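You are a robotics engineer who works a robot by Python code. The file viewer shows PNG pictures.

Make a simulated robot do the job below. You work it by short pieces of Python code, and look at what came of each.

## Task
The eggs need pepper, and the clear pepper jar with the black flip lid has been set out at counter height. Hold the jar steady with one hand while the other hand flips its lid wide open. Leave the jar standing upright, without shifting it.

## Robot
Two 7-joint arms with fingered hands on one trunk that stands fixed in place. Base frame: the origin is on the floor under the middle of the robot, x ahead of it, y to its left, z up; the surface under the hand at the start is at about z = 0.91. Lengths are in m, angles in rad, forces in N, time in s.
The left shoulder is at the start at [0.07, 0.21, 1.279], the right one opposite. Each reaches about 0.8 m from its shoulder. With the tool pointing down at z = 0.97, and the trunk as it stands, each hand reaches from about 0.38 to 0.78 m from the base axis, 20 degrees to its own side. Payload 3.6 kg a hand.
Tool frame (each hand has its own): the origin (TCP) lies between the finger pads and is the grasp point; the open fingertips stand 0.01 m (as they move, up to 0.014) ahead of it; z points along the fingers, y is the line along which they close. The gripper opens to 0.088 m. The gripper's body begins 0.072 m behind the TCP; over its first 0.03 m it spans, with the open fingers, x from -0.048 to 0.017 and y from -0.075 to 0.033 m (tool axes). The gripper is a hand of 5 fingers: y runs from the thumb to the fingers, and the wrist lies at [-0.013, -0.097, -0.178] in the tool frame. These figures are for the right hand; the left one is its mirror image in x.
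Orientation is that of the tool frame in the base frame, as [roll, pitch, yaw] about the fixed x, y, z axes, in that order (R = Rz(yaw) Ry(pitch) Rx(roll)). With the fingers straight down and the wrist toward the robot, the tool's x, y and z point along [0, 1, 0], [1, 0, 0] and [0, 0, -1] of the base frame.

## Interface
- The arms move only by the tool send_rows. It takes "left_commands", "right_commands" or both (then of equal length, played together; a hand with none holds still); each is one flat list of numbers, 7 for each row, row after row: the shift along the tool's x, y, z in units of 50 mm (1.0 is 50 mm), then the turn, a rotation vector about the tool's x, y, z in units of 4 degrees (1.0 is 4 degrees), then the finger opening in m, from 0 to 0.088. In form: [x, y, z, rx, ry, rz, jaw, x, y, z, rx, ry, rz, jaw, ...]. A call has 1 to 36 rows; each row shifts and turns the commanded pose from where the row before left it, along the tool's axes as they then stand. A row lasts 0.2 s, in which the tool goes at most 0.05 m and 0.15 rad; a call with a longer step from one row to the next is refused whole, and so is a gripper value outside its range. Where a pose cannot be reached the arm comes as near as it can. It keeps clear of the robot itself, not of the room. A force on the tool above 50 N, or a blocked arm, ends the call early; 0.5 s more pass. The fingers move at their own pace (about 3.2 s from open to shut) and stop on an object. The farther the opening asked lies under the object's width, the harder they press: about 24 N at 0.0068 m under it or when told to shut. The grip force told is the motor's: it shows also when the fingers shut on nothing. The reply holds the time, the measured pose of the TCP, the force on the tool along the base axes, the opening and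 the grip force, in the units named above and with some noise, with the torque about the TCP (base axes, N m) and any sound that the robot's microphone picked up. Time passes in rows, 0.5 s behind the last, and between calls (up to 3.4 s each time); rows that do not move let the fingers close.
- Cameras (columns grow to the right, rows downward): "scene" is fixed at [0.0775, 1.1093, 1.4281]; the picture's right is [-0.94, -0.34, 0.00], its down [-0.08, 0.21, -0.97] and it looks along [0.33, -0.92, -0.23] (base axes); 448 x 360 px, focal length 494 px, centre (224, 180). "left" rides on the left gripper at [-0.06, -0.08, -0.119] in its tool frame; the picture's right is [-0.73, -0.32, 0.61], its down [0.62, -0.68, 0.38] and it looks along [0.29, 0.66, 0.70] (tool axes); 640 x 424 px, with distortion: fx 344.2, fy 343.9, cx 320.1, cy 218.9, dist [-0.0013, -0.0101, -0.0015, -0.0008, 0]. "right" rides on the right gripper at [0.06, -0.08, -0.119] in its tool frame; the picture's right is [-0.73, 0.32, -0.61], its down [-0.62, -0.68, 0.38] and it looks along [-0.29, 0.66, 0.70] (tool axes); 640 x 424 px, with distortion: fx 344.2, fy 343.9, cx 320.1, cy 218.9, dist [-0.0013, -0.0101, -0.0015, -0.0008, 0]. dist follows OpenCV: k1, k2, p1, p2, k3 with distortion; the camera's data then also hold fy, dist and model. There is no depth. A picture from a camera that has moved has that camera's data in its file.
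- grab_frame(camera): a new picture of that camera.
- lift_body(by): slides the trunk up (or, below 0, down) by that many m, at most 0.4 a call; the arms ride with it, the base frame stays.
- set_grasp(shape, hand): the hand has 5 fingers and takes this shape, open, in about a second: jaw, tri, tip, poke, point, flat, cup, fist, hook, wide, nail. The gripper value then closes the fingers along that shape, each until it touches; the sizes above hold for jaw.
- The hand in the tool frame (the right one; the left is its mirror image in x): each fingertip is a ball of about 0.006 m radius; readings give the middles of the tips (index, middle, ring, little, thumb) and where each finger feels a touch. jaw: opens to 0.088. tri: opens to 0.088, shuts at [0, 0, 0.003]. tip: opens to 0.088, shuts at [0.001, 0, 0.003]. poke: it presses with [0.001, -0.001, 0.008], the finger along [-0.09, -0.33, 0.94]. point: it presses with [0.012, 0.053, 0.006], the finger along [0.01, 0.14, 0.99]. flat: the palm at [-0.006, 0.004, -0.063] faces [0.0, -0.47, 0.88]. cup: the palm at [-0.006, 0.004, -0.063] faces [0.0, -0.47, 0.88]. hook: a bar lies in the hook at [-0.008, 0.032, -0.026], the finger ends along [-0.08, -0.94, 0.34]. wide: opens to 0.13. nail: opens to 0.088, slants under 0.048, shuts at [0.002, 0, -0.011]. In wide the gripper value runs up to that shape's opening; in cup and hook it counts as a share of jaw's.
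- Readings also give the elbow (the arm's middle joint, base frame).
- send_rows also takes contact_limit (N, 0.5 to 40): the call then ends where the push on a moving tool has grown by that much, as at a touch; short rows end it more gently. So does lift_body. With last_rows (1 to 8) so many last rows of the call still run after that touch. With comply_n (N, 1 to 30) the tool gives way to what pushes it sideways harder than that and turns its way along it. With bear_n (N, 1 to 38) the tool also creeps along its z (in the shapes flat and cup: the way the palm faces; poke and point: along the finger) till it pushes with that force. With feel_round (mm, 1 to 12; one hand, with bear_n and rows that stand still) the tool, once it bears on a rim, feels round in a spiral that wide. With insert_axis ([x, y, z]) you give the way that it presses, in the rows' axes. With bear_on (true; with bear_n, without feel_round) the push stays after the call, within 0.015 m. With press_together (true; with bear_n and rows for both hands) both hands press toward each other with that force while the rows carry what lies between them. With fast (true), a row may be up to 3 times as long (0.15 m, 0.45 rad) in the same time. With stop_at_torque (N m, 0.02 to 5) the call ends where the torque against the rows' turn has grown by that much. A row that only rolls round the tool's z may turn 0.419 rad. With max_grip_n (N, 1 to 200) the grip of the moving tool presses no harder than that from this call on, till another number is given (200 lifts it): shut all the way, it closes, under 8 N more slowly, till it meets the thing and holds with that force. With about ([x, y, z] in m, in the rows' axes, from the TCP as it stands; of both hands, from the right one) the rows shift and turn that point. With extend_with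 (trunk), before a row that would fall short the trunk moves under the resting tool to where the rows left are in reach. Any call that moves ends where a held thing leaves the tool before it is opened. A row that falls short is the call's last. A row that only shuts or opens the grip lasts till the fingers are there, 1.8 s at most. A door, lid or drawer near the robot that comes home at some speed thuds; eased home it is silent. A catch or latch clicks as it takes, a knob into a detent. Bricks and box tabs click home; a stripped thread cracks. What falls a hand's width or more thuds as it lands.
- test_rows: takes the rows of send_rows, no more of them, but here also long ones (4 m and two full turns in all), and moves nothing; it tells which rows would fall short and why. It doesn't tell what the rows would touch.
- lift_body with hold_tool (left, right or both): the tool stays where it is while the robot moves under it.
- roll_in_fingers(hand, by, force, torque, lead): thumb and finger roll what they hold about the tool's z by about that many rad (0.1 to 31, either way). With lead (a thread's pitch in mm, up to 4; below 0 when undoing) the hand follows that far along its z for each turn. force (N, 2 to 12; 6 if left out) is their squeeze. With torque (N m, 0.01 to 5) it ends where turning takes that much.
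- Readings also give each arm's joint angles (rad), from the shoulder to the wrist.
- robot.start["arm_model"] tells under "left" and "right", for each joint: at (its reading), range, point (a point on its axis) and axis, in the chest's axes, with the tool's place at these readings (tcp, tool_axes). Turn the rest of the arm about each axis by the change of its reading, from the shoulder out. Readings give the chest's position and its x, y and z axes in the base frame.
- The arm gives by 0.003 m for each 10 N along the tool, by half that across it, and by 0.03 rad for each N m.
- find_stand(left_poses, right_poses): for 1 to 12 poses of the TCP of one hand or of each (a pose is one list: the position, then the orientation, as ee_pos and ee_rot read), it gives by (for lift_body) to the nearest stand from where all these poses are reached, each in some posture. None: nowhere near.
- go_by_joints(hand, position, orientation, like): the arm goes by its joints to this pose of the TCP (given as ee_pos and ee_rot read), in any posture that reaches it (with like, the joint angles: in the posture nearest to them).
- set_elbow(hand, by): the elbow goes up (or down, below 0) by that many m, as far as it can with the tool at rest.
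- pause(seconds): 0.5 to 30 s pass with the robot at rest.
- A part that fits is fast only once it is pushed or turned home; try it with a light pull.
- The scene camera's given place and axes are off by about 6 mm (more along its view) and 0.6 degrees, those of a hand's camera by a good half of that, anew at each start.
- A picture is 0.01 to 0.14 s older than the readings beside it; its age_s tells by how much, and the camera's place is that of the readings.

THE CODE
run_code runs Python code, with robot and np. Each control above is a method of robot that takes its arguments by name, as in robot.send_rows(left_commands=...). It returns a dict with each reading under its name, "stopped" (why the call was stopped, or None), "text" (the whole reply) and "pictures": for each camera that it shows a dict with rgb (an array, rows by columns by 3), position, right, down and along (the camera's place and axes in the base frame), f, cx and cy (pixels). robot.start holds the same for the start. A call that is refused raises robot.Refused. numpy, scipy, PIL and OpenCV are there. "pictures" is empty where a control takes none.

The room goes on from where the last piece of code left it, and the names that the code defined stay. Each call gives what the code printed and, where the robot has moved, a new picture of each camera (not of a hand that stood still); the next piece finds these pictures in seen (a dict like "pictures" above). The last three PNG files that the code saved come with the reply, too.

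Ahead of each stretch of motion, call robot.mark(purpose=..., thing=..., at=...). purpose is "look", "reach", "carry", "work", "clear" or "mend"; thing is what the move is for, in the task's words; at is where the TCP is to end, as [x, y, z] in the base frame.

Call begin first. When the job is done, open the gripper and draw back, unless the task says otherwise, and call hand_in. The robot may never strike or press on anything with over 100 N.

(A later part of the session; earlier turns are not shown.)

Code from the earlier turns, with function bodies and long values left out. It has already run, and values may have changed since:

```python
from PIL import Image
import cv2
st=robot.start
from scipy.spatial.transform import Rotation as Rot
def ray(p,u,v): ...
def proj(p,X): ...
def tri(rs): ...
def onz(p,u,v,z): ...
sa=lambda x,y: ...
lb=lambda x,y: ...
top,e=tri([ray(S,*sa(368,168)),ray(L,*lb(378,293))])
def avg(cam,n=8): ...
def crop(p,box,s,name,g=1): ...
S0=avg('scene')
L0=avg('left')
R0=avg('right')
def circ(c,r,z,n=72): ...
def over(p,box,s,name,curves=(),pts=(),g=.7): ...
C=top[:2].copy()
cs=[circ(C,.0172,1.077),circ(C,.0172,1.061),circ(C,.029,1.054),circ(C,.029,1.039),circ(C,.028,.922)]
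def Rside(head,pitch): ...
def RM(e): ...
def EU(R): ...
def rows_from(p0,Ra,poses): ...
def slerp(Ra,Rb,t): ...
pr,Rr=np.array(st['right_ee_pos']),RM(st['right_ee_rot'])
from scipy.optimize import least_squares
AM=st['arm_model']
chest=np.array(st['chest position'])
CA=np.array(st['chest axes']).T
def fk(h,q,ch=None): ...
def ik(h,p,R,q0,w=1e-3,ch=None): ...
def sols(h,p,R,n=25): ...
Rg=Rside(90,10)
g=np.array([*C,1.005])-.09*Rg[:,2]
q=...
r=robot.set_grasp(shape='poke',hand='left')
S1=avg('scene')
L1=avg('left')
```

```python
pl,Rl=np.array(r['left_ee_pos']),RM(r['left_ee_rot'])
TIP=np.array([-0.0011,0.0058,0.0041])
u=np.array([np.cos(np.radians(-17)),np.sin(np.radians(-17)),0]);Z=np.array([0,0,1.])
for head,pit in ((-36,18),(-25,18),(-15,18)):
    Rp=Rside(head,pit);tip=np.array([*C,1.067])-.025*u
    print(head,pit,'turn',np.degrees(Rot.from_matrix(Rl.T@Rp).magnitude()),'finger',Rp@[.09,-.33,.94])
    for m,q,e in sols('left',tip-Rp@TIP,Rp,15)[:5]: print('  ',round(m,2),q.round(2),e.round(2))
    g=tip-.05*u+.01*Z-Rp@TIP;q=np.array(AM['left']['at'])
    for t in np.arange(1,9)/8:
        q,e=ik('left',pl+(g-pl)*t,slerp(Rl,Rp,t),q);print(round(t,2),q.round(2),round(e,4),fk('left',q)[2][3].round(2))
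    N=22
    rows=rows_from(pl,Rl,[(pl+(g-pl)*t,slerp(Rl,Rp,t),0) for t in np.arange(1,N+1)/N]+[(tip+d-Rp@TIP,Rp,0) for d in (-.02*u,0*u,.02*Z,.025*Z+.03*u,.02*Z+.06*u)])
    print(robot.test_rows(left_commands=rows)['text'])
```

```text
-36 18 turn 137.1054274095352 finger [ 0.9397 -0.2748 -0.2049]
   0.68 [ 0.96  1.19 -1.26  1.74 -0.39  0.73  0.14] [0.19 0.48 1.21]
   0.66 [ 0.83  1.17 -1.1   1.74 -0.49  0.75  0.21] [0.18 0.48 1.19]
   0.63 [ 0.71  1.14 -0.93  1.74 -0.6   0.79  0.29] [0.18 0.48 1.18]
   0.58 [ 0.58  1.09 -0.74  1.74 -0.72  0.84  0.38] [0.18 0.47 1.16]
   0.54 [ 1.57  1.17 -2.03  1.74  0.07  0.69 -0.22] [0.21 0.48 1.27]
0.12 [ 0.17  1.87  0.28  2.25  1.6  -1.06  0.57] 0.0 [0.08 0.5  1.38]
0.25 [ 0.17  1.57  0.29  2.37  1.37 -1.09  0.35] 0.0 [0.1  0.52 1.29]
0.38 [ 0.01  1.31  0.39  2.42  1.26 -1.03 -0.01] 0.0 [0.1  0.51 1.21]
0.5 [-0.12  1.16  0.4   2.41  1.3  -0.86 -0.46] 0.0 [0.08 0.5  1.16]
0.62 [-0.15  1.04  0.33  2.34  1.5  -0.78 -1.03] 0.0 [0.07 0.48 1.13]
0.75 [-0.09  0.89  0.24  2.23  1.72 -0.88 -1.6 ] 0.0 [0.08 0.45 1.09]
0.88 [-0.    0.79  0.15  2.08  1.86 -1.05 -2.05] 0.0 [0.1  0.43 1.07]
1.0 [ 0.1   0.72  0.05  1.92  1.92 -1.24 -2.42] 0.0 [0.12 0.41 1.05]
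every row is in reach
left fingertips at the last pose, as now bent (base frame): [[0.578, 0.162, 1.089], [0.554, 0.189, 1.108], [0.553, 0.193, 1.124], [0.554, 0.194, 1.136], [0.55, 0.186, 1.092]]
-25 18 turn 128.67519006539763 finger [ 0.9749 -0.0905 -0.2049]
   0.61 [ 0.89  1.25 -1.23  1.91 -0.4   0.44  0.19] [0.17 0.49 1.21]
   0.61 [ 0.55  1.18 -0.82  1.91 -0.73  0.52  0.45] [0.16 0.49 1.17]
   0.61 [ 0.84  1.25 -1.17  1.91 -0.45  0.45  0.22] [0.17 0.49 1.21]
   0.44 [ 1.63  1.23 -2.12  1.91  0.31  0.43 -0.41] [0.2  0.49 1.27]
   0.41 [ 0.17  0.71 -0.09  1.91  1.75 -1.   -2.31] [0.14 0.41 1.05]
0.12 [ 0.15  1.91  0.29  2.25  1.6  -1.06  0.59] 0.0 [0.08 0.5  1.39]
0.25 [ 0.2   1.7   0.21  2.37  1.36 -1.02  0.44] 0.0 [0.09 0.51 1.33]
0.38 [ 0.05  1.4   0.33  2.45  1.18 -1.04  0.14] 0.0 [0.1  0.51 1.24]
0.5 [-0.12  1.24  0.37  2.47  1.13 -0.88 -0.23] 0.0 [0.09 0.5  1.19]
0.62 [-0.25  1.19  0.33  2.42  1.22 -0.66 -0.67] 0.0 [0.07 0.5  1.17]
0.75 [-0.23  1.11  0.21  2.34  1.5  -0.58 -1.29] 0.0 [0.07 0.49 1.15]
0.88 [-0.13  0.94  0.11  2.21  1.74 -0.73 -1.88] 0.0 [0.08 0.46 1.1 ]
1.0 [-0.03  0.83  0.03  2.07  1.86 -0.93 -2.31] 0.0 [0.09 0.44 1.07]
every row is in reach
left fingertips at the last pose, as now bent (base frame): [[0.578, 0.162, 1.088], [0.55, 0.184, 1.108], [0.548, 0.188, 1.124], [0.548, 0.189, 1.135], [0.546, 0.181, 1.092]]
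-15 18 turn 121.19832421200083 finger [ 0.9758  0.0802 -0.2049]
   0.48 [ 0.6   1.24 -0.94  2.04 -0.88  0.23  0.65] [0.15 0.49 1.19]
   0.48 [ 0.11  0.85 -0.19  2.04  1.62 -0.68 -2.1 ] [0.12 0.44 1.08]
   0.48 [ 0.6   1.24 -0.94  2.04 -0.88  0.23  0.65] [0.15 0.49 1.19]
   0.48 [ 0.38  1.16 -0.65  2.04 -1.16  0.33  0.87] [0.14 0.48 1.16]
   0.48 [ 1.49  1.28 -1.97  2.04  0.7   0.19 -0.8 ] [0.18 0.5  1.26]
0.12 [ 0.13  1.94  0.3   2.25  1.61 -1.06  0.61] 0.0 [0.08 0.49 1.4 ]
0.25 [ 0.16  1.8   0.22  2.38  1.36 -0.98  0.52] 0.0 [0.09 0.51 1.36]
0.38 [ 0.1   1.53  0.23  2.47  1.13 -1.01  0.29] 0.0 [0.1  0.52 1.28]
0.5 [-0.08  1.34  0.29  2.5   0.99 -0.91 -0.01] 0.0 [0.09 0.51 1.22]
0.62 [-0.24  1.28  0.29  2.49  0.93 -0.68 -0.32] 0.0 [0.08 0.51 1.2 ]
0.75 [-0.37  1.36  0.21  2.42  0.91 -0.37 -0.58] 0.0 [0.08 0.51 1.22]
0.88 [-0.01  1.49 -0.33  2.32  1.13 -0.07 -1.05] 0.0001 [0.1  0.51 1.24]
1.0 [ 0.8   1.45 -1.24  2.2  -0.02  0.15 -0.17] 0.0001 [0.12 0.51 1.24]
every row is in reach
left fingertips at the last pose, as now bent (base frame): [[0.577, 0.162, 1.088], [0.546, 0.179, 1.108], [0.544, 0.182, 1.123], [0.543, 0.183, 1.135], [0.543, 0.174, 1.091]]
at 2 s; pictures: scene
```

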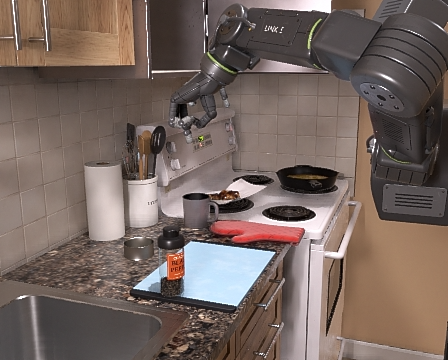

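```python
def ease(N,k=4):
    v=np.ones(N);ramp=(np.arange(k)+.6)/(k+.2);v[:k]=ramp;v[-k:]=ramp[::-1];return np.cumsum(v)/v.sum()
pr,Rr=np.array(r['right_ee_pos']),RM(r['right_ee_rot'])
Rg=Rside(90,10);gR=np.array([*C,1.0])-.075*Rg[:,2]
Rp=Rside(-33,16);gL=np.array([*C,1.072])-.07*u-Rp@TIP
ts=ease(22)
posR=[(pr+(gR-pr)*np.array([t,t**1.5,t]),slerp(Rr,Rg,t),.088) for t in ts]
posL=[(pl+(gL-pl)*t,slerp(Rl,Rp,t),0.) for t in ts]
for a,b in list(zip(posR,posL))[::3]:
    print((a[0]+a[1]@[-.013,-.097,-.178]).round(2),(b[0]+b[1]@[.013,-.097,-.178]).round(2))
rr,rl=rows_from(pr,Rr,posR),rows_from(pl,Rl,posL)
t=robot.test_rows(left_commands=rl,right_commands=rr)['text'];print(t)
t2=robot.test_rows(right_commands=rows_from(pr,Rr,posR+[(gR+Rg[:,2]*d,Rg,.088) for d in (.02,.04,.06,.085)]))['text'];print(t2)
if t.startswith('every row') and t2.startswith('every row'):
    robot.mark(purpose='reach',thing='pepper jar',at=[float(x) for x in gR])
    r=robot.send_rows(left_commands=rl,right_commands=rr);print(r['text'])
    print(gR,EU(Rg),gL,EU(Rp))
```

```text
[ 0.46 -0.11  1.51] [0.33 0.33 1.48]
[ 0.46 -0.13  1.47] [0.31 0.33 1.44]
[ 0.46 -0.15  1.41] [0.3  0.33 1.38]
[ 0.46 -0.15  1.33] [0.29 0.34 1.31]
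[ 0.45 -0.15  1.25] [0.31 0.35 1.25]
[ 0.45 -0.13  1.16] [0.34 0.36 1.19]
[ 0.45 -0.09  1.07] [0.37 0.37 1.15]
[ 0.45 -0.08  1.03] [0.39 0.37 1.14]
every row is in reach
left fingertips at the last pose, as now bent (base frame): [[0.477, 0.193, 1.073], [0.452, 0.219, 1.091], [0.45, 0.224, 1.107], [0.45, 0.225, 1.119], [0.448, 0.216, 1.075]]
right fingertips at the last pose, as now bent (base frame): [[0.594, 0.1, 1.017], [0.595, 0.099, 1.003], [0.595, 0.093, 0.99], [0.593, 0.075, 0.98], [0.495, 0.098, 1.012]]
every row is in reach
right fingertips at the last pose, as now bent (base frame): [[0.593, 0.184, 1.002], [0.594, 0.182, 0.989], [0.595, 0.177, 0.975], [0.593, 0.159, 0.965], [0.494, 0.182, 0.998]]
clock: 4.3
left_ee_pos: [0.4244, 0.3032, 1.2702]
left_ee_rot: [2.94, -0.141, 1.298]
left_force: [-0.8, 1.3, 0.2]
left_ft_torque: [-0.08, -0.03, -0.03]
left_gripper_width: 0.0002
left_grasp_force: 0.1
left_shape: poke
left_fingertips: [[-0.002, -0.0001, 0.0037], [0.0068, -0.0029, -0.0389], [0.0213, -0.0059, -0.0466], [0.0311, -0.0076, -0.052], [-0.0061, -0.0012, -0.0354]]
left_joint angles: [0.162, 1.88, 0.274, 2.314, 1.531, -1.012, 0.586]
left_elbow: [0.0825, 0.4989, 1.384]
right_ee_pos: [0.5477, -0.1071, 1.2824]
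right_ee_rot: [3.124, -0.233, 1.594]
right_force: [-1.4, -0.6, 0.6]
right_ft_torque: [-0.01, -0.06, -0.05]
right_gripper_width: 0.0878
right_grasp_force: 0.0
right_shape: jaw
right_fingertips: [[0.0045, 0.0493, 0.0023], [-0.0088, 0.0502, 0.0026], [-0.0227, 0.0502, 0.0006], [-0.0358, 0.0483, -0.0153], [0.0, -0.0493, -0.0003]]
right_joint angles: [2.473, 0.653, -2.246, 1.78, -1.34, 0.84, -2.054]
right_elbow: [0.2413, -0.3771, 1.4736]
left joints allow a turn about the tool's z of: [1.745, -1.396]
right joints allow a turn about the tool's z of: [1.222, -0.698]
the right forearm leant on something, up to 90 N
trunk travel left (down, up): [-0.816, 0.124]
chest position: [-0.0071, 0.0146, 1.2806]
chest axes: [[1.0, -0.001, 0.0058], [0.0011, 0.9999, -0.0116], [-0.0058, 0.0116, 0.9999]]
hardest press of base, trunk or arm so far: 59 N
stops so far: 1
stopped in row 7 (right hand): the arm was blocked; the commanded pose is now the measured one
[0.5453 0.0986 1.013 ] [ 3.1416 -1.3963  1.5708] [0.4785 0.1998 1.0742] [ 3.1416 -1.2915 -0.576 ]
at 4 s; hardest press of base, trunk or arm so far: 59 N; pictures: scene, right, left
```

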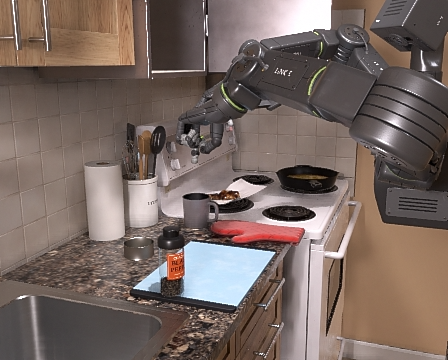

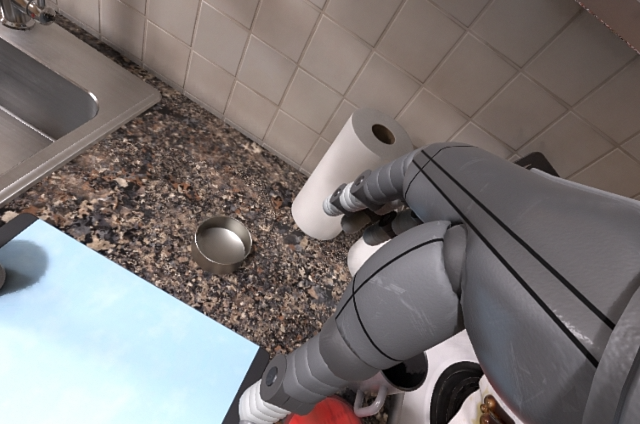

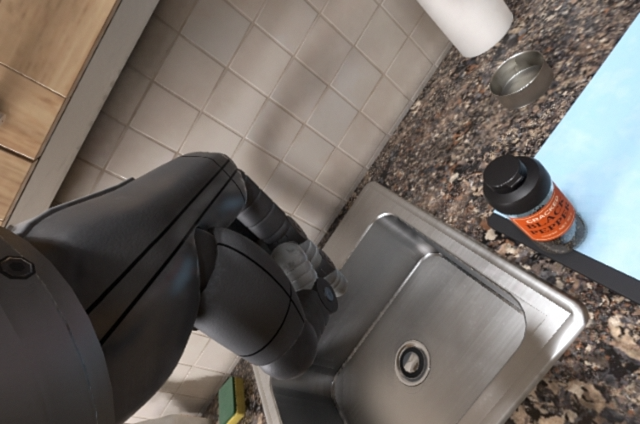

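```python
S2=seen['scene'];L2=seen['left'];R2=seen['right'];rb=r
robot.mark(purpose='mend',thing='right forearm off the cupboard door',at=[float(x) for x in r['right_ee_pos']])
r=robot.set_elbow(hand='right',by=0.05);print(r['text'])
S3=avg('scene',4)
a=np.concatenate([S0['rgb'][0:110,130:380],S2['rgb'][0:110,130:380],S3['rgb'][0:110,130:380]],0)
Image.fromarray(a).resize((1000,1320),Image.BICUBIC).save('a.png')
```

```text
clock: 5.3
left_ee_pos: [0.4245, 0.3008, 1.2715]
left_ee_rot: [2.944, -0.14, 1.306]
left_force: [0.5, -1.1, -0.1]
left_ft_torque: [0.01, 0.03, 0.02]
left_gripper_width: 0.0002
left_grasp_force: 0.2
left_shape: poke
left_fingertips: [[-0.002, -0.0001, 0.0037], [0.0068, -0.0029, -0.0389], [0.0213, -0.0059, -0.0466], [0.0311, -0.0076, -0.052], [-0.0061, -0.0012, -0.0354]]
left_joint angles: [0.182, 1.84, 0.246, 2.286, 1.529, -1.03, 0.546]
left_elbow: [0.0818, 0.5035, 1.3713]
right_ee_pos: [0.5406, -0.1106, 1.2818]
right_ee_rot: [3.127, -0.237, 1.599]
right_force: [-0.8, 0.2, 0.2]
right_ft_torque: [0.03, -0.09, 0.01]
right_gripper_width: 0.0878
right_grasp_force: 0.0
right_shape: jaw
right_fingertips: [[0.0045, 0.0493, 0.0023], [-0.0088, 0.0502, 0.0026], [-0.0227, 0.0502, 0.0006], [-0.0358, 0.0483, -0.0153], [0.0, -0.0493, -0.0003]]
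right_joint angles: [2.471, 0.63, -2.238, 1.785, -1.344, 0.846, -2.032]
right_elbow: [0.2432, -0.3693, 1.4713]
right hand out of reach, approached as far as the arm can: row 1
the right forearm leant on something, up to 77 N
trunk travel left (down, up): [-0.816, 0.124]
chest position: [-0.0101, 0.0012, 1.2814]
chest axes: [[1.0, -0.0001, 0.0078], [0.0001, 1.0, -0.0006], [-0.0078, 0.0006, 1.0]]
hardest press of base, trunk or arm so far: 59 N
stops so far: 2
stopped (right hand): the arm was blocked (forearm on something outside); the commanded pose is now the measured one
at 5 s; hardest press of base, trunk or arm so far: 59 N; pictures: scene, right, left, a.png
```

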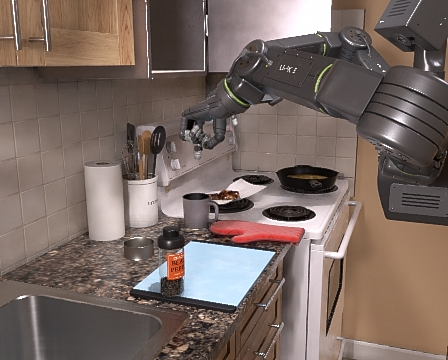

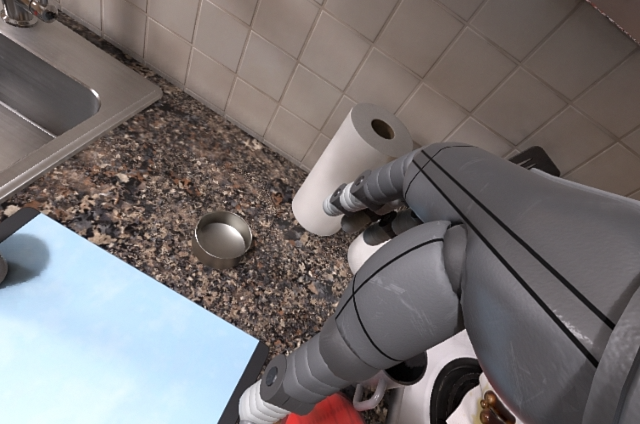

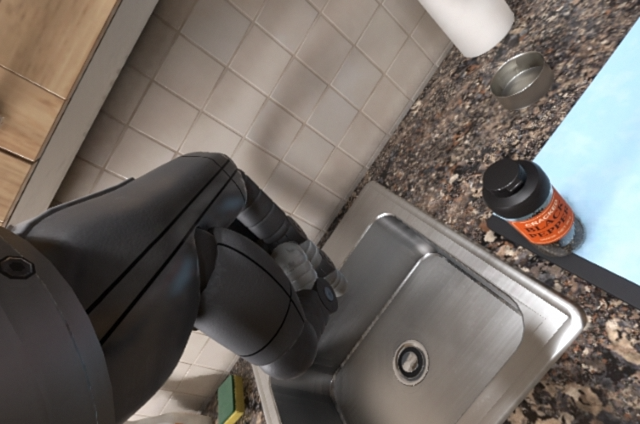

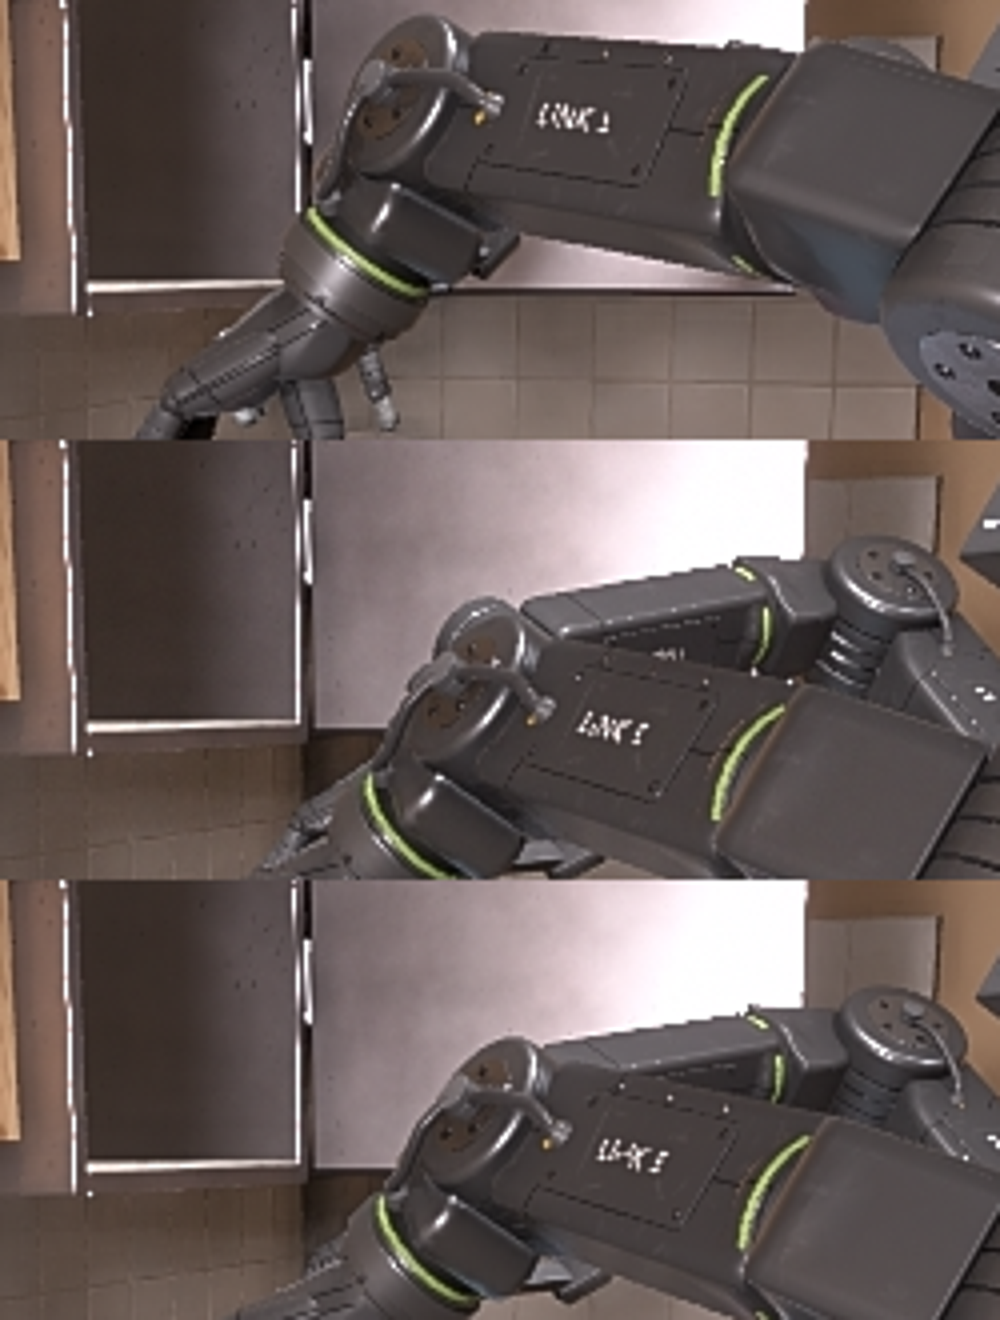

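```python
for q in [(331,5),(331,28),(328,73),(207,73)]:
    o,d=ray(S3,*q);print(q,[ (o+d*(y-o[1])/d[1]).round(3) for y in (-.35,-.38,-.41)])
lo,hi=np.array([.283,-.42,1.395]),np.array([1.,-.375,2.2])
def clear(q,ch=None):
    p,R,pts=fk('right',q,ch)
    X=np.concatenate([np.linspace(pts[1],pts[3],20),np.linspace(pts[3],pts[4],10),np.linspace(pts[4],pts[5],20),np.linspace(pts[5],p,10)])
    return np.linalg.norm(X-np.clip(X,lo,hi),axis=1).min()
qn=np.array(r['right_joint angles'])
print('now',fk('right',qn)[0],fk('right',qn)[2][3:6],clear(qn),'start',clear(np.array(AM['right']['at'])))
for i in range(4):
    d=np.zeros(7);d[i]=.1;print(i,(fk('right',qn+d)[2][3:5]-fk('right',qn)[2][3:5]).ravel(),fk('right',qn+d)[0]-fk('right',qn)[0],clear(qn+d)-clear(qn))
so=sols('right',gR,Rg,30)
for m,q,e in so: print(round(m,2),q.round(2),e.round(2))
```

```text
(331, 5) [array([ 0.292, -0.35 ,  1.589]), array([ 0.297, -0.38 ,  1.593]), array([ 0.301, -0.41 ,  1.596])]
(331, 28) [array([ 0.289, -0.35 ,  1.528]), array([ 0.293, -0.38 ,  1.53 ]), array([ 0.298, -0.41 ,  1.532])]
(328, 73) [array([ 0.292, -0.35 ,  1.405]), array([ 0.296, -0.38 ,  1.405]), array([ 0.3  , -0.41 ,  1.404])]
(207, 73) [array([ 0.664, -0.35 ,  1.403]), array([ 0.676, -0.38 ,  1.402]), array([ 0.688, -0.41 ,  1.402])]
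now [ 0.5512 -0.1118  1.2764] [[ 0.2465 -0.3727  1.473 ]
 [ 0.3259 -0.3161  1.4764]
 [ 0.4543 -0.1685  1.4454]] 0.023379981259847436 start 0.07800649968236749
0 [-0.0202 -0.      0.0167 -0.0209 -0.      0.0246] [-0.0021 -0.      0.0481] 0.01158970133445271
1 [-0.0109 -0.0253 -0.0137 -0.0075 -0.0308 -0.0095] [ 0.0052 -0.0301  0.0066] -0.01781918186743706
2 [-0.0012  0.0014  0.0023 -0.0054  0.0059  0.0098] [-0.008   0.0295  0.0338] 0.0037503522282466943
3 [ 0.      0.      0.     -0.0046  0.006  -0.0062] [-0.0312  0.0142 -0.0249] 0.0022200054951989102
0.8 [ 0.69  0.4  -1.14  1.53  0.39 -0.12  1.86] [ 0.27 -0.31  1.06]
0.73 [ 0.56  0.33 -0.94  1.53  0.95 -0.21  1.15] [ 0.24 -0.29  1.04]
0.71 [ 0.53  0.31 -0.9   1.53  1.   -0.24  1.06] [ 0.24 -0.28  1.03]
0.71 [ 0.53  0.31 -0.89  1.53 -2.14  0.24 -2.08] [ 0.24 -0.28  1.03]
0.7 [ 0.53  0.3  -0.88  1.53  1.01 -0.25  1.04] [ 0.24 -0.28  1.03]
0.64 [ 0.46  0.24 -0.76  1.53  1.08 -0.33  0.87] [ 0.22 -0.26  1.02]
0.62 [ 0.58  0.34 -0.97  1.53 -2.24  0.2  -1.93] [ 0.25 -0.29  1.04]
0.62 [ 0.44  0.22 -0.73  1.53 -2.06  0.36 -2.31] [ 0.22 -0.26  1.01]
0.61 [ 0.58  0.34 -0.98  1.53 -2.25  0.19 -1.91] [ 0.25 -0.29  1.04]
0.55 [ 0.75  0.42 -1.23  1.53 -0.13 -0.11  2.45] [ 0.28 -0.31  1.07]
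0.52 [ 0.76  0.42 -1.23  1.53 -0.16 -0.11  2.48] [ 0.28 -0.31  1.07]
0.43 [ 0.31  0.03 -0.46  1.53  1.07 -0.57  0.58] [ 0.19 -0.21  0.99]
0.42 [ 0.3   0.02 -0.45  1.53  1.07 -0.58  0.57] [ 0.19 -0.2   0.99]
0.37 [ 0.28 -0.03 -0.39  1.53 -2.09  0.64 -2.63] [ 0.18 -0.19  0.99]
0.32 [ 1.44  0.31 -2.24  1.53 -1.04 -0.67 -2.16] [ 0.36 -0.28  1.22]
0.03 [ 0.21 -0.37 -0.02  1.53 -2.25  0.93 -2.91] [ 0.16 -0.1   1.01]
0.0 [ 0.88  0.45 -1.42  1.53 -0.83 -0.17 -3.  ] [ 0.3  -0.32  1.1 ]
0.0 [ 0.21 -0.4   0.01  1.53  0.88 -0.96  0.2 ] [ 0.16 -0.09  1.01]
at 5 s; hardest press of base, trunk or arm so far: 59 N; pictures: none, as the robot has not moved
```

```python
q1=qn+np.array([.28,-.22,0,.2,0,0,0])
print([round(clear(qn+(q1-qn)*t),3) for t in np.linspace(0,1,8)])
p1,R1,pts=fk('right',q1);print(p1,pts[3],pts[5])
robot.mark(purpose='mend',thing='right forearm off the cupboard door',at=[float(x) for x in p1])
try:
    r=robot.go_by_joints(hand='right',position=p1.tolist(),orientation=EU(R1).tolist(),like=q1.tolist());print(r['text'])
except robot.Refused as e: print('refused',e)
```

```text
[np.float64(0.023), np.float64(0.034), np.float64(0.045), np.float64(0.056), np.float64(0.068), np.float64(0.081), np.float64(0.093), np.float64(0.106)]
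[ 0.4724 -0.042   1.315 ] [ 0.1973 -0.3118  1.5411] [ 0.3581 -0.0752  1.4794]
clock: 6.7
left_ee_pos: [0.4294, 0.2999, 1.2697]
left_ee_rot: [2.948, -0.139, 1.302]
left_force: [0.6, 0.3, 0.0]
left_ft_torque: [-0.01, 0.01, 0.01]
left_gripper_width: 0.0002
left_grasp_force: 0.1
left_shape: poke
left_fingertips: [[-0.002, -0.0001, 0.0037], [0.0068, -0.0029, -0.0389], [0.0213, -0.0059, -0.0466], [0.0311, -0.0076, -0.052], [-0.0061, -0.0012, -0.0354]]
left_joint angles: [0.188, 1.84, 0.248, 2.295, 1.531, -1.035, 0.552]
left_elbow: [0.0804, 0.5032, 1.3709]
right_ee_pos: [0.531, -0.1024, 1.2866]
right_ee_rot: [3.117, -0.209, 1.624]
right_force: [-0.3, 0.4, 0.1]
right_ft_torque: [0.01, -0.06, -0.04]
right_gripper_width: 0.0879
right_grasp_force: 0.1
right_shape: jaw
right_fingertips: [[0.0045, 0.0493, 0.0023], [-0.0088, 0.0502, 0.0026], [-0.0227, 0.0502, 0.0006], [-0.0358, 0.0483, -0.0153], [0.0, -0.0493, -0.0003]]
right_joint angles: [2.512, 0.635, -2.227, 1.848, -1.367, 0.867, -2.002]
right_elbow: [0.2376, -0.3745, 1.4817]
the right forearm leant on something, up to 49 N
trunk travel left (down, up): [-0.816, 0.124]
chest position: [-0.0026, 0.0013, 1.2809]
chest axes: [[1.0, 0.0004, 0.0024], [-0.0003, 1.0, -0.0012], [-0.0024, 0.0012, 1.0]]
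hardest press of base, trunk or arm so far: 59 N
stops so far: 3
stopped (right hand): the arm was blocked; the commanded pose is now the measured one
at 7 s; hardest press of base, trunk or arm so far: 59 N; pictures: scene, right, left
```

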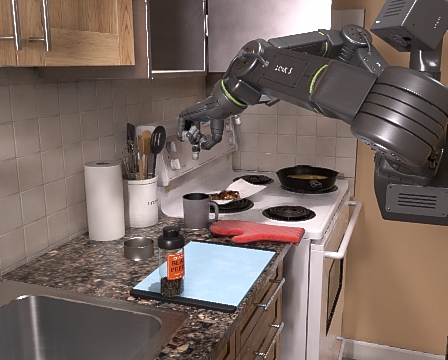

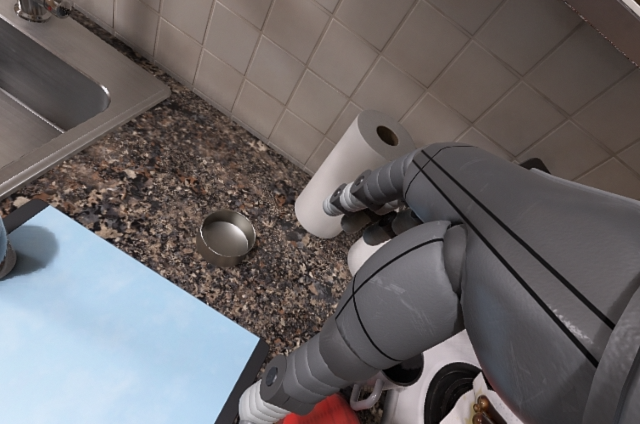

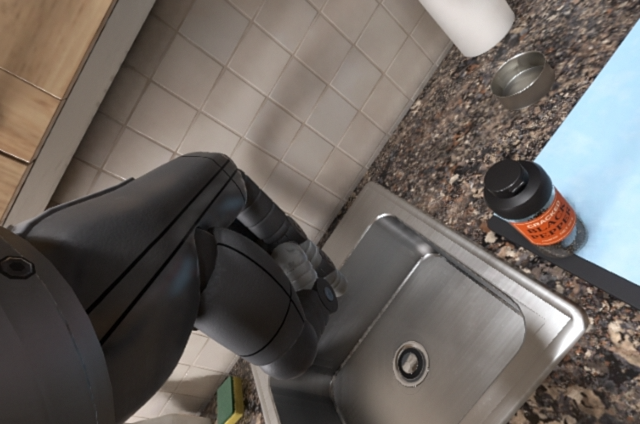

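```python
try:
    r=robot.go_by_joints(hand='right',position=p1.tolist(),orientation=EU(R1).tolist(),like=q1.tolist());print(r['text'])
except robot.Refused as e: print('refused',e)
print(q1)
```

```text
clock: 7.6
left_ee_pos: [0.4298, 0.2989, 1.2699]
left_ee_rot: [2.948, -0.141, 1.302]
left_force: [0.1, -0.5, 0.2]
left_ft_torque: [-0.04, 0.04, -0.03]
left_gripper_width: 0.0002
left_grasp_force: 0.1
left_shape: poke
left_fingertips: [[-0.002, -0.0001, 0.0037], [0.0068, -0.0029, -0.0389], [0.0213, -0.0059, -0.0466], [0.0311, -0.0076, -0.052], [-0.0061, -0.0012, -0.0354]]
left_joint angles: [0.195, 1.836, 0.244, 2.297, 1.531, -1.038, 0.552]
left_elbow: [0.08, 0.5014, 1.3754]
right_ee_pos: [0.5227, -0.0944, 1.2909]
right_ee_rot: [3.096, -0.173, 1.659]
right_force: [0.5, 0.1, 0.5]
right_ft_torque: [-0.02, 0.03, -0.01]
right_gripper_width: 0.0879
right_grasp_force: 0.0
right_shape: jaw
right_fingertips: [[0.0045, 0.0493, 0.0023], [-0.0088, 0.0502, 0.0026], [-0.0227, 0.0502, 0.0006], [-0.0358, 0.0483, -0.0153], [0.0, -0.0493, -0.0003]]
right_joint angles: [2.536, 0.614, -2.21, 1.876, -1.381, 0.883, -1.993]
right_elbow: [0.2349, -0.3701, 1.4881]
the right forearm leant on something, up to 21 N
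trunk travel left (down, up): [-0.816, 0.124]
chest position: [-0.0015, 0.0001, 1.2788]
chest axes: [[1.0, 0.0, 0.0009], [0.0, 1.0, -0.0002], [-0.0009, 0.0002, 1.0]]
hardest press of base, trunk or arm so far: 59 N
stops so far: 4
stopped (right hand): the arm was blocked; the commanded pose is now the measured one
[ 2.751  0.41  -2.238  1.985 -1.344  0.846 -2.032]
at 8 s; hardest press of base, trunk or arm so far: 59 N; pictures: scene, right
```

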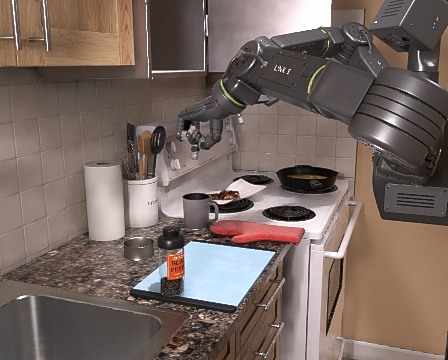

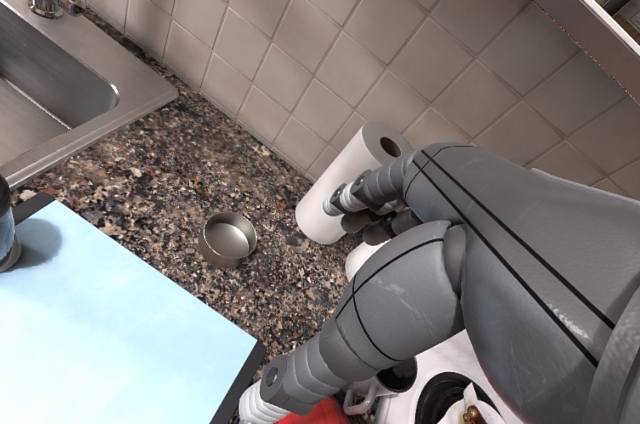

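```python
q1=np.array([2.68,.33,-2.22,1.98,-1.36,.85,-2.0]);qn=np.array(r['right_joint angles'])
print(np.array([clear(qn+(q1-qn)*t) for t in np.linspace(0,1,8)]))
print(np.array([fk('right',qn+(q1-qn)*t)[2][3:5].ravel() for t in np.linspace(0,1,5)]))
p1,R1,pts=fk('right',q1);print(p1,pts[3],pts[5])
robot.mark(purpose='mend',thing='right forearm off the cupboard door',at=[float(x) for x in p1])
try:
    r=robot.go_by_joints(hand='right',position=p1.tolist(),orientation=EU(R1).tolist(),like=q1.tolist());print(r['text'])
except robot.Refused as e: print('refused',e)
```

```text
[0.037  0.0466 0.0563 0.0657 0.0752 0.0856 0.0967 0.1084]
[[ 0.2347 -0.3681  1.4867  0.3081 -0.304   1.4906]
 [ 0.2328 -0.349   1.5013  0.3025 -0.2807  1.5019]
 [ 0.2294 -0.3292  1.5149  0.2954 -0.2574  1.5116]
 [ 0.2246 -0.3088  1.5272  0.2871 -0.2343  1.5196]
 [ 0.2184 -0.288   1.5381  0.2777 -0.2115  1.5257]]
[ 0.4683 -0.0218  1.2803] [ 0.2184 -0.288   1.5381] [ 0.3638 -0.049   1.452 ]
clock: 8.6
left_ee_pos: [0.4293, 0.2988, 1.2702]
left_ee_rot: [2.948, -0.141, 1.302]
left_force: [0.6, 0.1, -0.2]
left_ft_torque: [-0.01, -0.02, -0.02]
left_gripper_width: 0.0002
left_grasp_force: 0.1
left_shape: poke
left_fingertips: [[-0.002, -0.0001, 0.0037], [0.0068, -0.0029, -0.0389], [0.0213, -0.0059, -0.0466], [0.0311, -0.0076, -0.052], [-0.0061, -0.0012, -0.0354]]
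left_joint angles: [0.194, 1.838, 0.246, 2.297, 1.531, -1.037, 0.552]
left_elbow: [0.0811, 0.5062, 1.3711]
right_ee_pos: [0.5157, -0.084, 1.2909]
right_ee_rot: [3.087, -0.138, 1.693]
right_force: [0.2, 0.6, -0.2]
right_ft_torque: [0.0, 0.01, -0.01]
right_gripper_width: 0.0879
right_grasp_force: 0.0
right_shape: jaw
right_fingertips: [[0.0045, 0.0493, 0.0023], [-0.0088, 0.0502, 0.0026], [-0.0227, 0.0502, 0.0006], [-0.0358, 0.0483, -0.0153], [0.0, -0.0493, -0.0003]]
right_joint angles: [2.545, 0.585, -2.199, 1.892, -1.393, 0.888, -1.988]
right_elbow: [0.2321, -0.3604, 1.4908]
the right forearm leant on something, up to 17 N
trunk travel left (down, up): [-0.816, 0.124]
chest position: [-0.0012, 0.0003, 1.2809]
chest axes: [[1.0, 0.0, 0.0015], [0.0, 1.0, -0.0002], [-0.0015, 0.0002, 1.0]]
hardest press of base, trunk or arm so far: 59 N
stops so far: 5
stopped (right hand): the arm was blocked; the commanded pose is now the measured one
at 9 s; hardest press of base, trunk or arm so far: 59 N; pictures: scene, right
```

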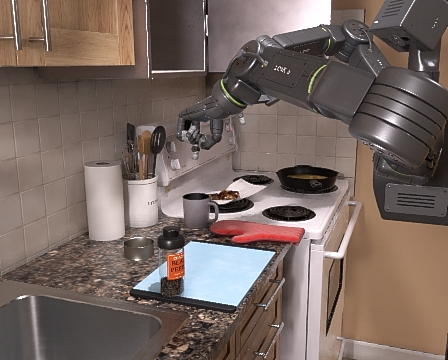

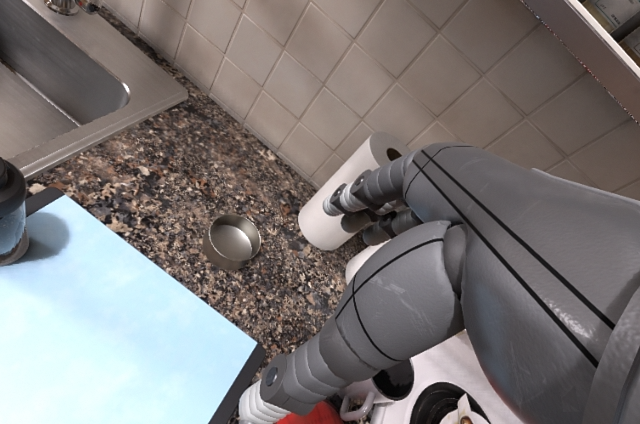

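```python
D=[([2.473,0.653,-2.246,1.78,-1.34,0.84,-2.054],[-0.0071,0.0146,1.2806],[[1.0,-0.001,0.0058],[0.0011,0.9999,-0.0116],[-0.0058,0.0116,0.9999]]),
([2.471,0.63,-2.238,1.785,-1.344,0.846,-2.032],[-0.0101,0.0012,1.2814],[[1.0,-0.0001,0.0078],[0.0001,1.0,-0.0006],[-0.0078,0.0006,1.0]]),
([2.512,0.635,-2.227,1.848,-1.367,0.867,-2.002],[-0.0026,0.0013,1.2809],[[1.0,0.0004,0.0024],[-0.0003,1.0,-0.0012],[-0.0024,0.0012,1.0]]),
([2.536,0.614,-2.21,1.876,-1.381,0.883,-1.993],[-0.0015,0.0001,1.2788],[[1.0,0.0,0.0009],[0.0,1.0,-0.0002],[-0.0009,0.0002,1.0]]),
([2.545,0.585,-2.199,1.892,-1.393,0.888,-1.988],[-0.0012,0.0003,1.2809],[[1.0,0.0,0.0015],[0.0,1.0,-0.0002],[-0.0015,0.0002,1.0]]),
(AM['right']['at'],st['chest position'],st['chest axes'])]
def link(h,q,n,ch,ca):
    m=AM[h];R=np.eye(3);t=np.zeros(3)
    for i in range(n):
        p=np.array(m['point'][i]);a=np.array(m['axis'][i]);a=a/np.linalg.norm(a)
        Ri=Rot.from_rotvec(a*(q[i]-m['at'][i])).as_matrix();t=t+R@(p-Ri@p);R=R@Ri
    ca=np.array(ca).T;return ca@R,np.array(ch)+ca@t
m=AM['right'];E=np.array(m['point'][3]);ax=np.array(m['axis'][3]);fa=np.array(m['axis'][4]);side=np.cross(fa,ax)
print('j5 pt in link',[(np.array(m['point'][4])-E)@v for v in (fa,ax,side)])
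for q,ch,ca in D:
    R,t=link('right',q,4,ch,ca)
    print('E',R@E+t,'ax',R@ax,'fa',R@fa,'side',R@side,'low end',R@(E-.06*ax)+t)
print(robot.grab_frame(camera='scene')['text'])
S4=avg('scene')
R,t=link('right',D[4][0],4,*D[4][1:])
over(S4,(260,0,400,90),9,'a.png',[np.array([R@(E+k*ax)+t for k in(-.06,.06)]),np.array([R@np.array(m['point'][k])+t for k in (4,5)])],[R@E+t])
```

```text
j5 pt in link [np.float64(0.09309567999999999), np.float64(3.646999999996414e-05), np.float64(0.029127161853000016)]
E [ 0.2322 -0.3634  1.4774] ax [-0.3828  0.5051  0.7735] fa [ 0.6671  0.7304 -0.1469] side [ 0.6392 -0.4597  0.6165] low end [ 0.2551 -0.3937  1.431 ]
E [ 0.2318 -0.3726  1.4774] ax [-0.3966  0.4998  0.7701] fa [ 0.6496  0.7455 -0.1493] side [ 0.6487 -0.4411  0.6203] low end [ 0.2556 -0.4026  1.4312]
E [ 0.2318 -0.3734  1.4824] ax [-0.431   0.4912  0.757 ] fa [ 0.6112  0.7761 -0.1556] side [ 0.6638 -0.3956  0.6347] low end [ 0.2576 -0.4029  1.437 ]
E [ 0.2299 -0.3692  1.4867] ax [-0.4665  0.487   0.7384] fa [ 0.5796  0.7989 -0.1608] side [ 0.6682 -0.3529  0.655 ] low end [ 0.2579 -0.3984  1.4424]
E [ 0.2305 -0.3611  1.4943] ax [-0.4897  0.4894  0.7216] fa [ 0.5523  0.8145 -0.1777] side [ 0.6747 -0.3115  0.6691] low end [ 0.2599 -0.3904  1.451 ]
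E [ 0.2441 -0.3074  1.5145] ax [-0.5209  0.5812  0.6253] fa [ 0.6933  0.7153 -0.0873] side [ 0.498  -0.388   0.7755] low end [ 0.2753 -0.3423  1.477 ]
taken
at 9 s; hardest press of base, trunk or arm so far: 59 N; pictures: a.png
```

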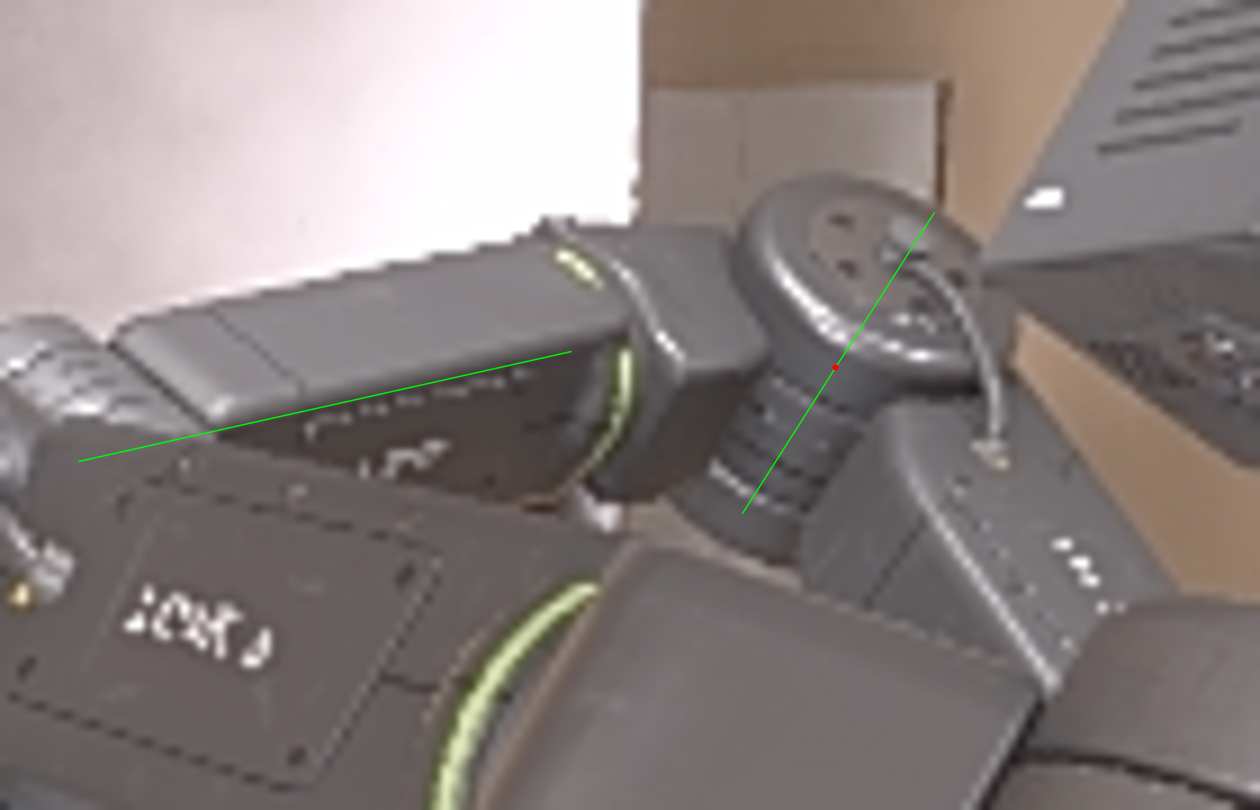

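```python
qn=np.array(r['right_joint angles'])
a_=np.linspace(0,2*np.pi,24,endpoint=False)
drum=np.array([E+k*ax+.042*(np.cos(a)*fa+np.sin(a)*side) for k in(-.06,0,.06) for a in a_])
J5=np.array(m['point'][4])
fore=np.array([J5+k*fa+.045*(np.cos(a)*ax+np.sin(a)*side) for k in np.linspace(-.04,.22,9) for a in a_])
lo,hi=np.array([.295,-.41,1.40]),np.array([1.,-.385,2.2])
def clr(q):
    R,t=link('right',q,4,chest,CA.T);X=np.r_[drum,fore]@R.T+t
    return np.linalg.norm(X-np.clip(X,lo,hi),axis=1).min()
def low(q):
    R,t=link('right',q,4,chest,CA.T);return R@(E-.06*ax)+t
print(clr(qn),clr(np.array(m['at'])))
for i in range(4):
    d=np.zeros(7);d[i]=.1;print(i,low(qn+d)-low(qn))
q1=np.array([2.80,.40,-2.33,2.05,-1.36,.85,-2.0])
for t in np.linspace(0,1,8): print(low(qn+(q1-qn)*t),round(clr(qn+(q1-qn)*t),3),fk('right',qn+(q1-qn)*t)[0])
for q2 in ([.44,.22,-.73,1.53,-2.06,.36,-2.31],[.34,.08,-.54,1.53,-2.05,.5,-2.5]):
    q2,e=ik('right',gR,Rg,np.array(q2));print(q2,e)
    for t in np.linspace(0,1,13):
        q=q1+(q2-q1)*t;print(round(t,2),round(clr(q),3),fk('right',q)[0],fk('right',q)[2][3],fk('right',q)[2][5])
```

```text
0.0 0.020453766964418592
0 [-0.0179  0.      0.0186]
1 [-0.0107 -0.024  -0.0158]
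2 [0.0027 0.0055 0.0026]
3 [0. 0. 0.]
[ 0.2644 -0.3896  1.4487] 0.0 [ 0.5168 -0.0834  1.2902]
[ 0.26   -0.384   1.4592] 0.002 [ 0.5092 -0.079   1.2917]
[ 0.2551 -0.3783  1.4695] 0.009 [ 0.5018 -0.0755  1.2928]
[ 0.2495 -0.3725  1.4796] 0.018 [ 0.4945 -0.073   1.2936]
[ 0.2435 -0.3667  1.4894] 0.027 [ 0.4875 -0.0714  1.294 ]
[ 0.2368 -0.3607  1.4989] 0.037 [ 0.4806 -0.0707  1.2943]
[ 0.2296 -0.3547  1.5081] 0.048 [ 0.4741 -0.071   1.2944]
[ 0.2219 -0.3485  1.5169] 0.059 [ 0.4678 -0.072   1.2943]
[ 0.4371  0.2201 -0.7296  1.533  -2.0581  0.3582 -2.309 ] 2.2338639657987237e-08
0.0 0.059 [ 0.4678 -0.072   1.2943] [ 0.1863 -0.3105  1.5467] [ 0.3549 -0.0867  1.4623]
0.08 0.028 [ 0.4685 -0.0195  1.2614] [ 0.235  -0.3038  1.5223] [ 0.3711 -0.06    1.4347]
0.17 0.023 [0.4617 0.0314 1.2336] [ 0.2783 -0.2975  1.4891] [ 0.3835 -0.0367  1.408 ]
0.25 0.034 [0.4505 0.0784 1.2132] [ 0.3147 -0.2915  1.4483] [ 0.3936 -0.0175  1.3828]
0.33 0.058 [0.439  0.1196 1.201 ] [ 0.3428 -0.286   1.4012] [ 0.4031 -0.0028  1.3588]
0.42 0.068 [0.4315 0.1532 1.1957] [ 0.3616 -0.2809  1.3495] [0.4133 0.0068 1.335 ]
0.5 0.08 [0.4313 0.1778 1.1944] [ 0.3706 -0.2763  1.295 ] [0.4249 0.0109 1.3096]
0.58 0.124 [0.4405 0.1921 1.1924] [ 0.3692 -0.2722  1.2396] [0.4378 0.0093 1.2805]
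0.67 0.175 [0.4589 0.1955 1.1847] [ 0.3575 -0.2686  1.1852] [0.4509 0.0021 1.2457]
0.75 0.221 [0.484  0.1875 1.1659] [ 0.3358 -0.2654  1.1336] [ 0.4617 -0.0107  1.2036]
0.83 0.263 [0.5112 0.1683 1.132 ] [ 0.3046 -0.2627  1.0868] [ 0.4673 -0.0287  1.1533]
0.92 0.303 [0.5341 0.1384 1.0809] [ 0.265  -0.2604  1.0463] [ 0.4641 -0.0516  1.0953]
1.0 0.342 [0.5453 0.0986 1.013 ] [ 0.2182 -0.2585  1.0137] [ 0.4484 -0.0787  1.0314]
[ 0.3402  0.0898 -0.5383  1.533  -2.0551  0.5087 -2.4977] 1.2689968972232618e-07
0.0 0.059 [ 0.4678 -0.072   1.2943] [ 0.1863 -0.3105  1.5467] [ 0.3549 -0.0867  1.4623]
0.08 0.03 [ 0.4651 -0.0152  1.2596] [ 0.2372 -0.3004  1.5221] [ 0.3687 -0.0543  1.4338]
0.17 0.031 [0.4533 0.0401 1.2309] [ 0.2824 -0.2907  1.4878] [ 0.3776 -0.0259  1.4072]
0.25 0.046 [0.4362 0.0914 1.2115] [ 0.3201 -0.2814  1.4449] [ 0.3839 -0.0024  1.3836]
0.33 0.071 [0.419  0.1361 1.2025] [ 0.3487 -0.2726  1.3952] [0.3901 0.0153 1.3629]
0.42 0.079 [0.4072 0.1724 1.2026] [ 0.3671 -0.2644  1.3406] [0.3984 0.0265 1.3434]
0.5 0.101 [0.4052 0.1982 1.208 ] [ 0.3746 -0.2568  1.2832] [0.4101 0.0309 1.3228]
0.58 0.15 [0.4159 0.2124 1.2129] [ 0.3707 -0.2498  1.2252] [0.4253 0.0283 1.2979]
0.67 0.201 [0.4391 0.214  1.21  ] [ 0.3555 -0.2434  1.1686] [0.4423 0.0188 1.2653]
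0.75 0.248 [0.4713 0.2028 1.1924] [ 0.3295 -0.2376  1.1157] [0.4579 0.0026 1.2226]
0.83 0.292 [0.5059 0.1792 1.1548] [ 0.2934 -0.2323  1.0684] [ 0.4676 -0.0196  1.1686]
0.92 0.334 [0.534  0.144  1.0945] [ 0.2484 -0.2275  1.0289] [ 0.4662 -0.047   1.1039]
1.0 0.374 [0.5453 0.0986 1.013 ] [ 0.196  -0.2231  0.9986] [ 0.4484 -0.0787  1.0314]
at 9 s; hardest press of base, trunk or arm so far: 59 N; pictures: none, as the robot has not moved
```

```python
q1=np.array([2.82,.36,-2.33,2.05,-1.36,.85,-2.0])
p1,R1,pts=fk('right',q1)
robot.mark(purpose='mend',thing='right forearm off the cupboard door',at=[float(x) for x in p1])
try:
    r=robot.go_by_joints(hand='right',position=p1.tolist(),orientation=EU(R1).tolist(),like=q1.tolist());print(r['text'])
except robot.Refused as e: print('refused',e)
```

```text
clock: 10.4
left_ee_pos: [0.4337, 0.2995, 1.2681]
left_ee_rot: [2.95, -0.139, 1.302]
left_force: [-0.4, 0.6, -1.0]
left_ft_torque: [0.0, -0.02, 0.0]
left_gripper_width: 0.0002
left_grasp_force: 0.1
left_shape: poke
left_fingertips: [[-0.002, -0.0001, 0.0037], [0.0068, -0.0029, -0.0389], [0.0213, -0.0059, -0.0466], [0.0311, -0.0076, -0.052], [-0.0061, -0.0012, -0.0354]]
left_joint angles: [0.199, 1.836, 0.244, 2.299, 1.532, -1.042, 0.552]
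left_elbow: [0.0801, 0.5045, 1.3715]
right_ee_pos: [0.4652, -0.0652, 1.2973]
right_ee_rot: [3.035, 0.18, 1.808]
right_force: [0.5, -1.2, -0.3]
right_ft_torque: [0.02, 0.01, 0.0]
right_gripper_width: 0.0879
right_grasp_force: 0.0
right_shape: jaw
right_fingertips: [[0.0045, 0.0493, 0.0023], [-0.0088, 0.0502, 0.0026], [-0.0227, 0.0502, 0.0006], [-0.0358, 0.0483, -0.0153], [0.0, -0.0493, -0.0003]]
right_joint angles: [2.656, 0.483, -2.128, 2.059, -1.496, 1.056, -1.958]
right_elbow: [0.2149, -0.3311, 1.5228]
the right forearm leant on something, up to 14 N
trunk travel left (down, up): [-0.816, 0.124]
chest position: [0.0024, 0.0012, 1.28]
chest axes: [[1.0, 0.0, -0.0019], [0.0, 1.0, -0.0007], [0.0019, 0.0007, 1.0]]
hardest press of base, trunk or arm so far: 59 N
stops so far: 5
at 10 s; hardest press of base, trunk or arm so far: 59 N; pictures: scene, right, left
```

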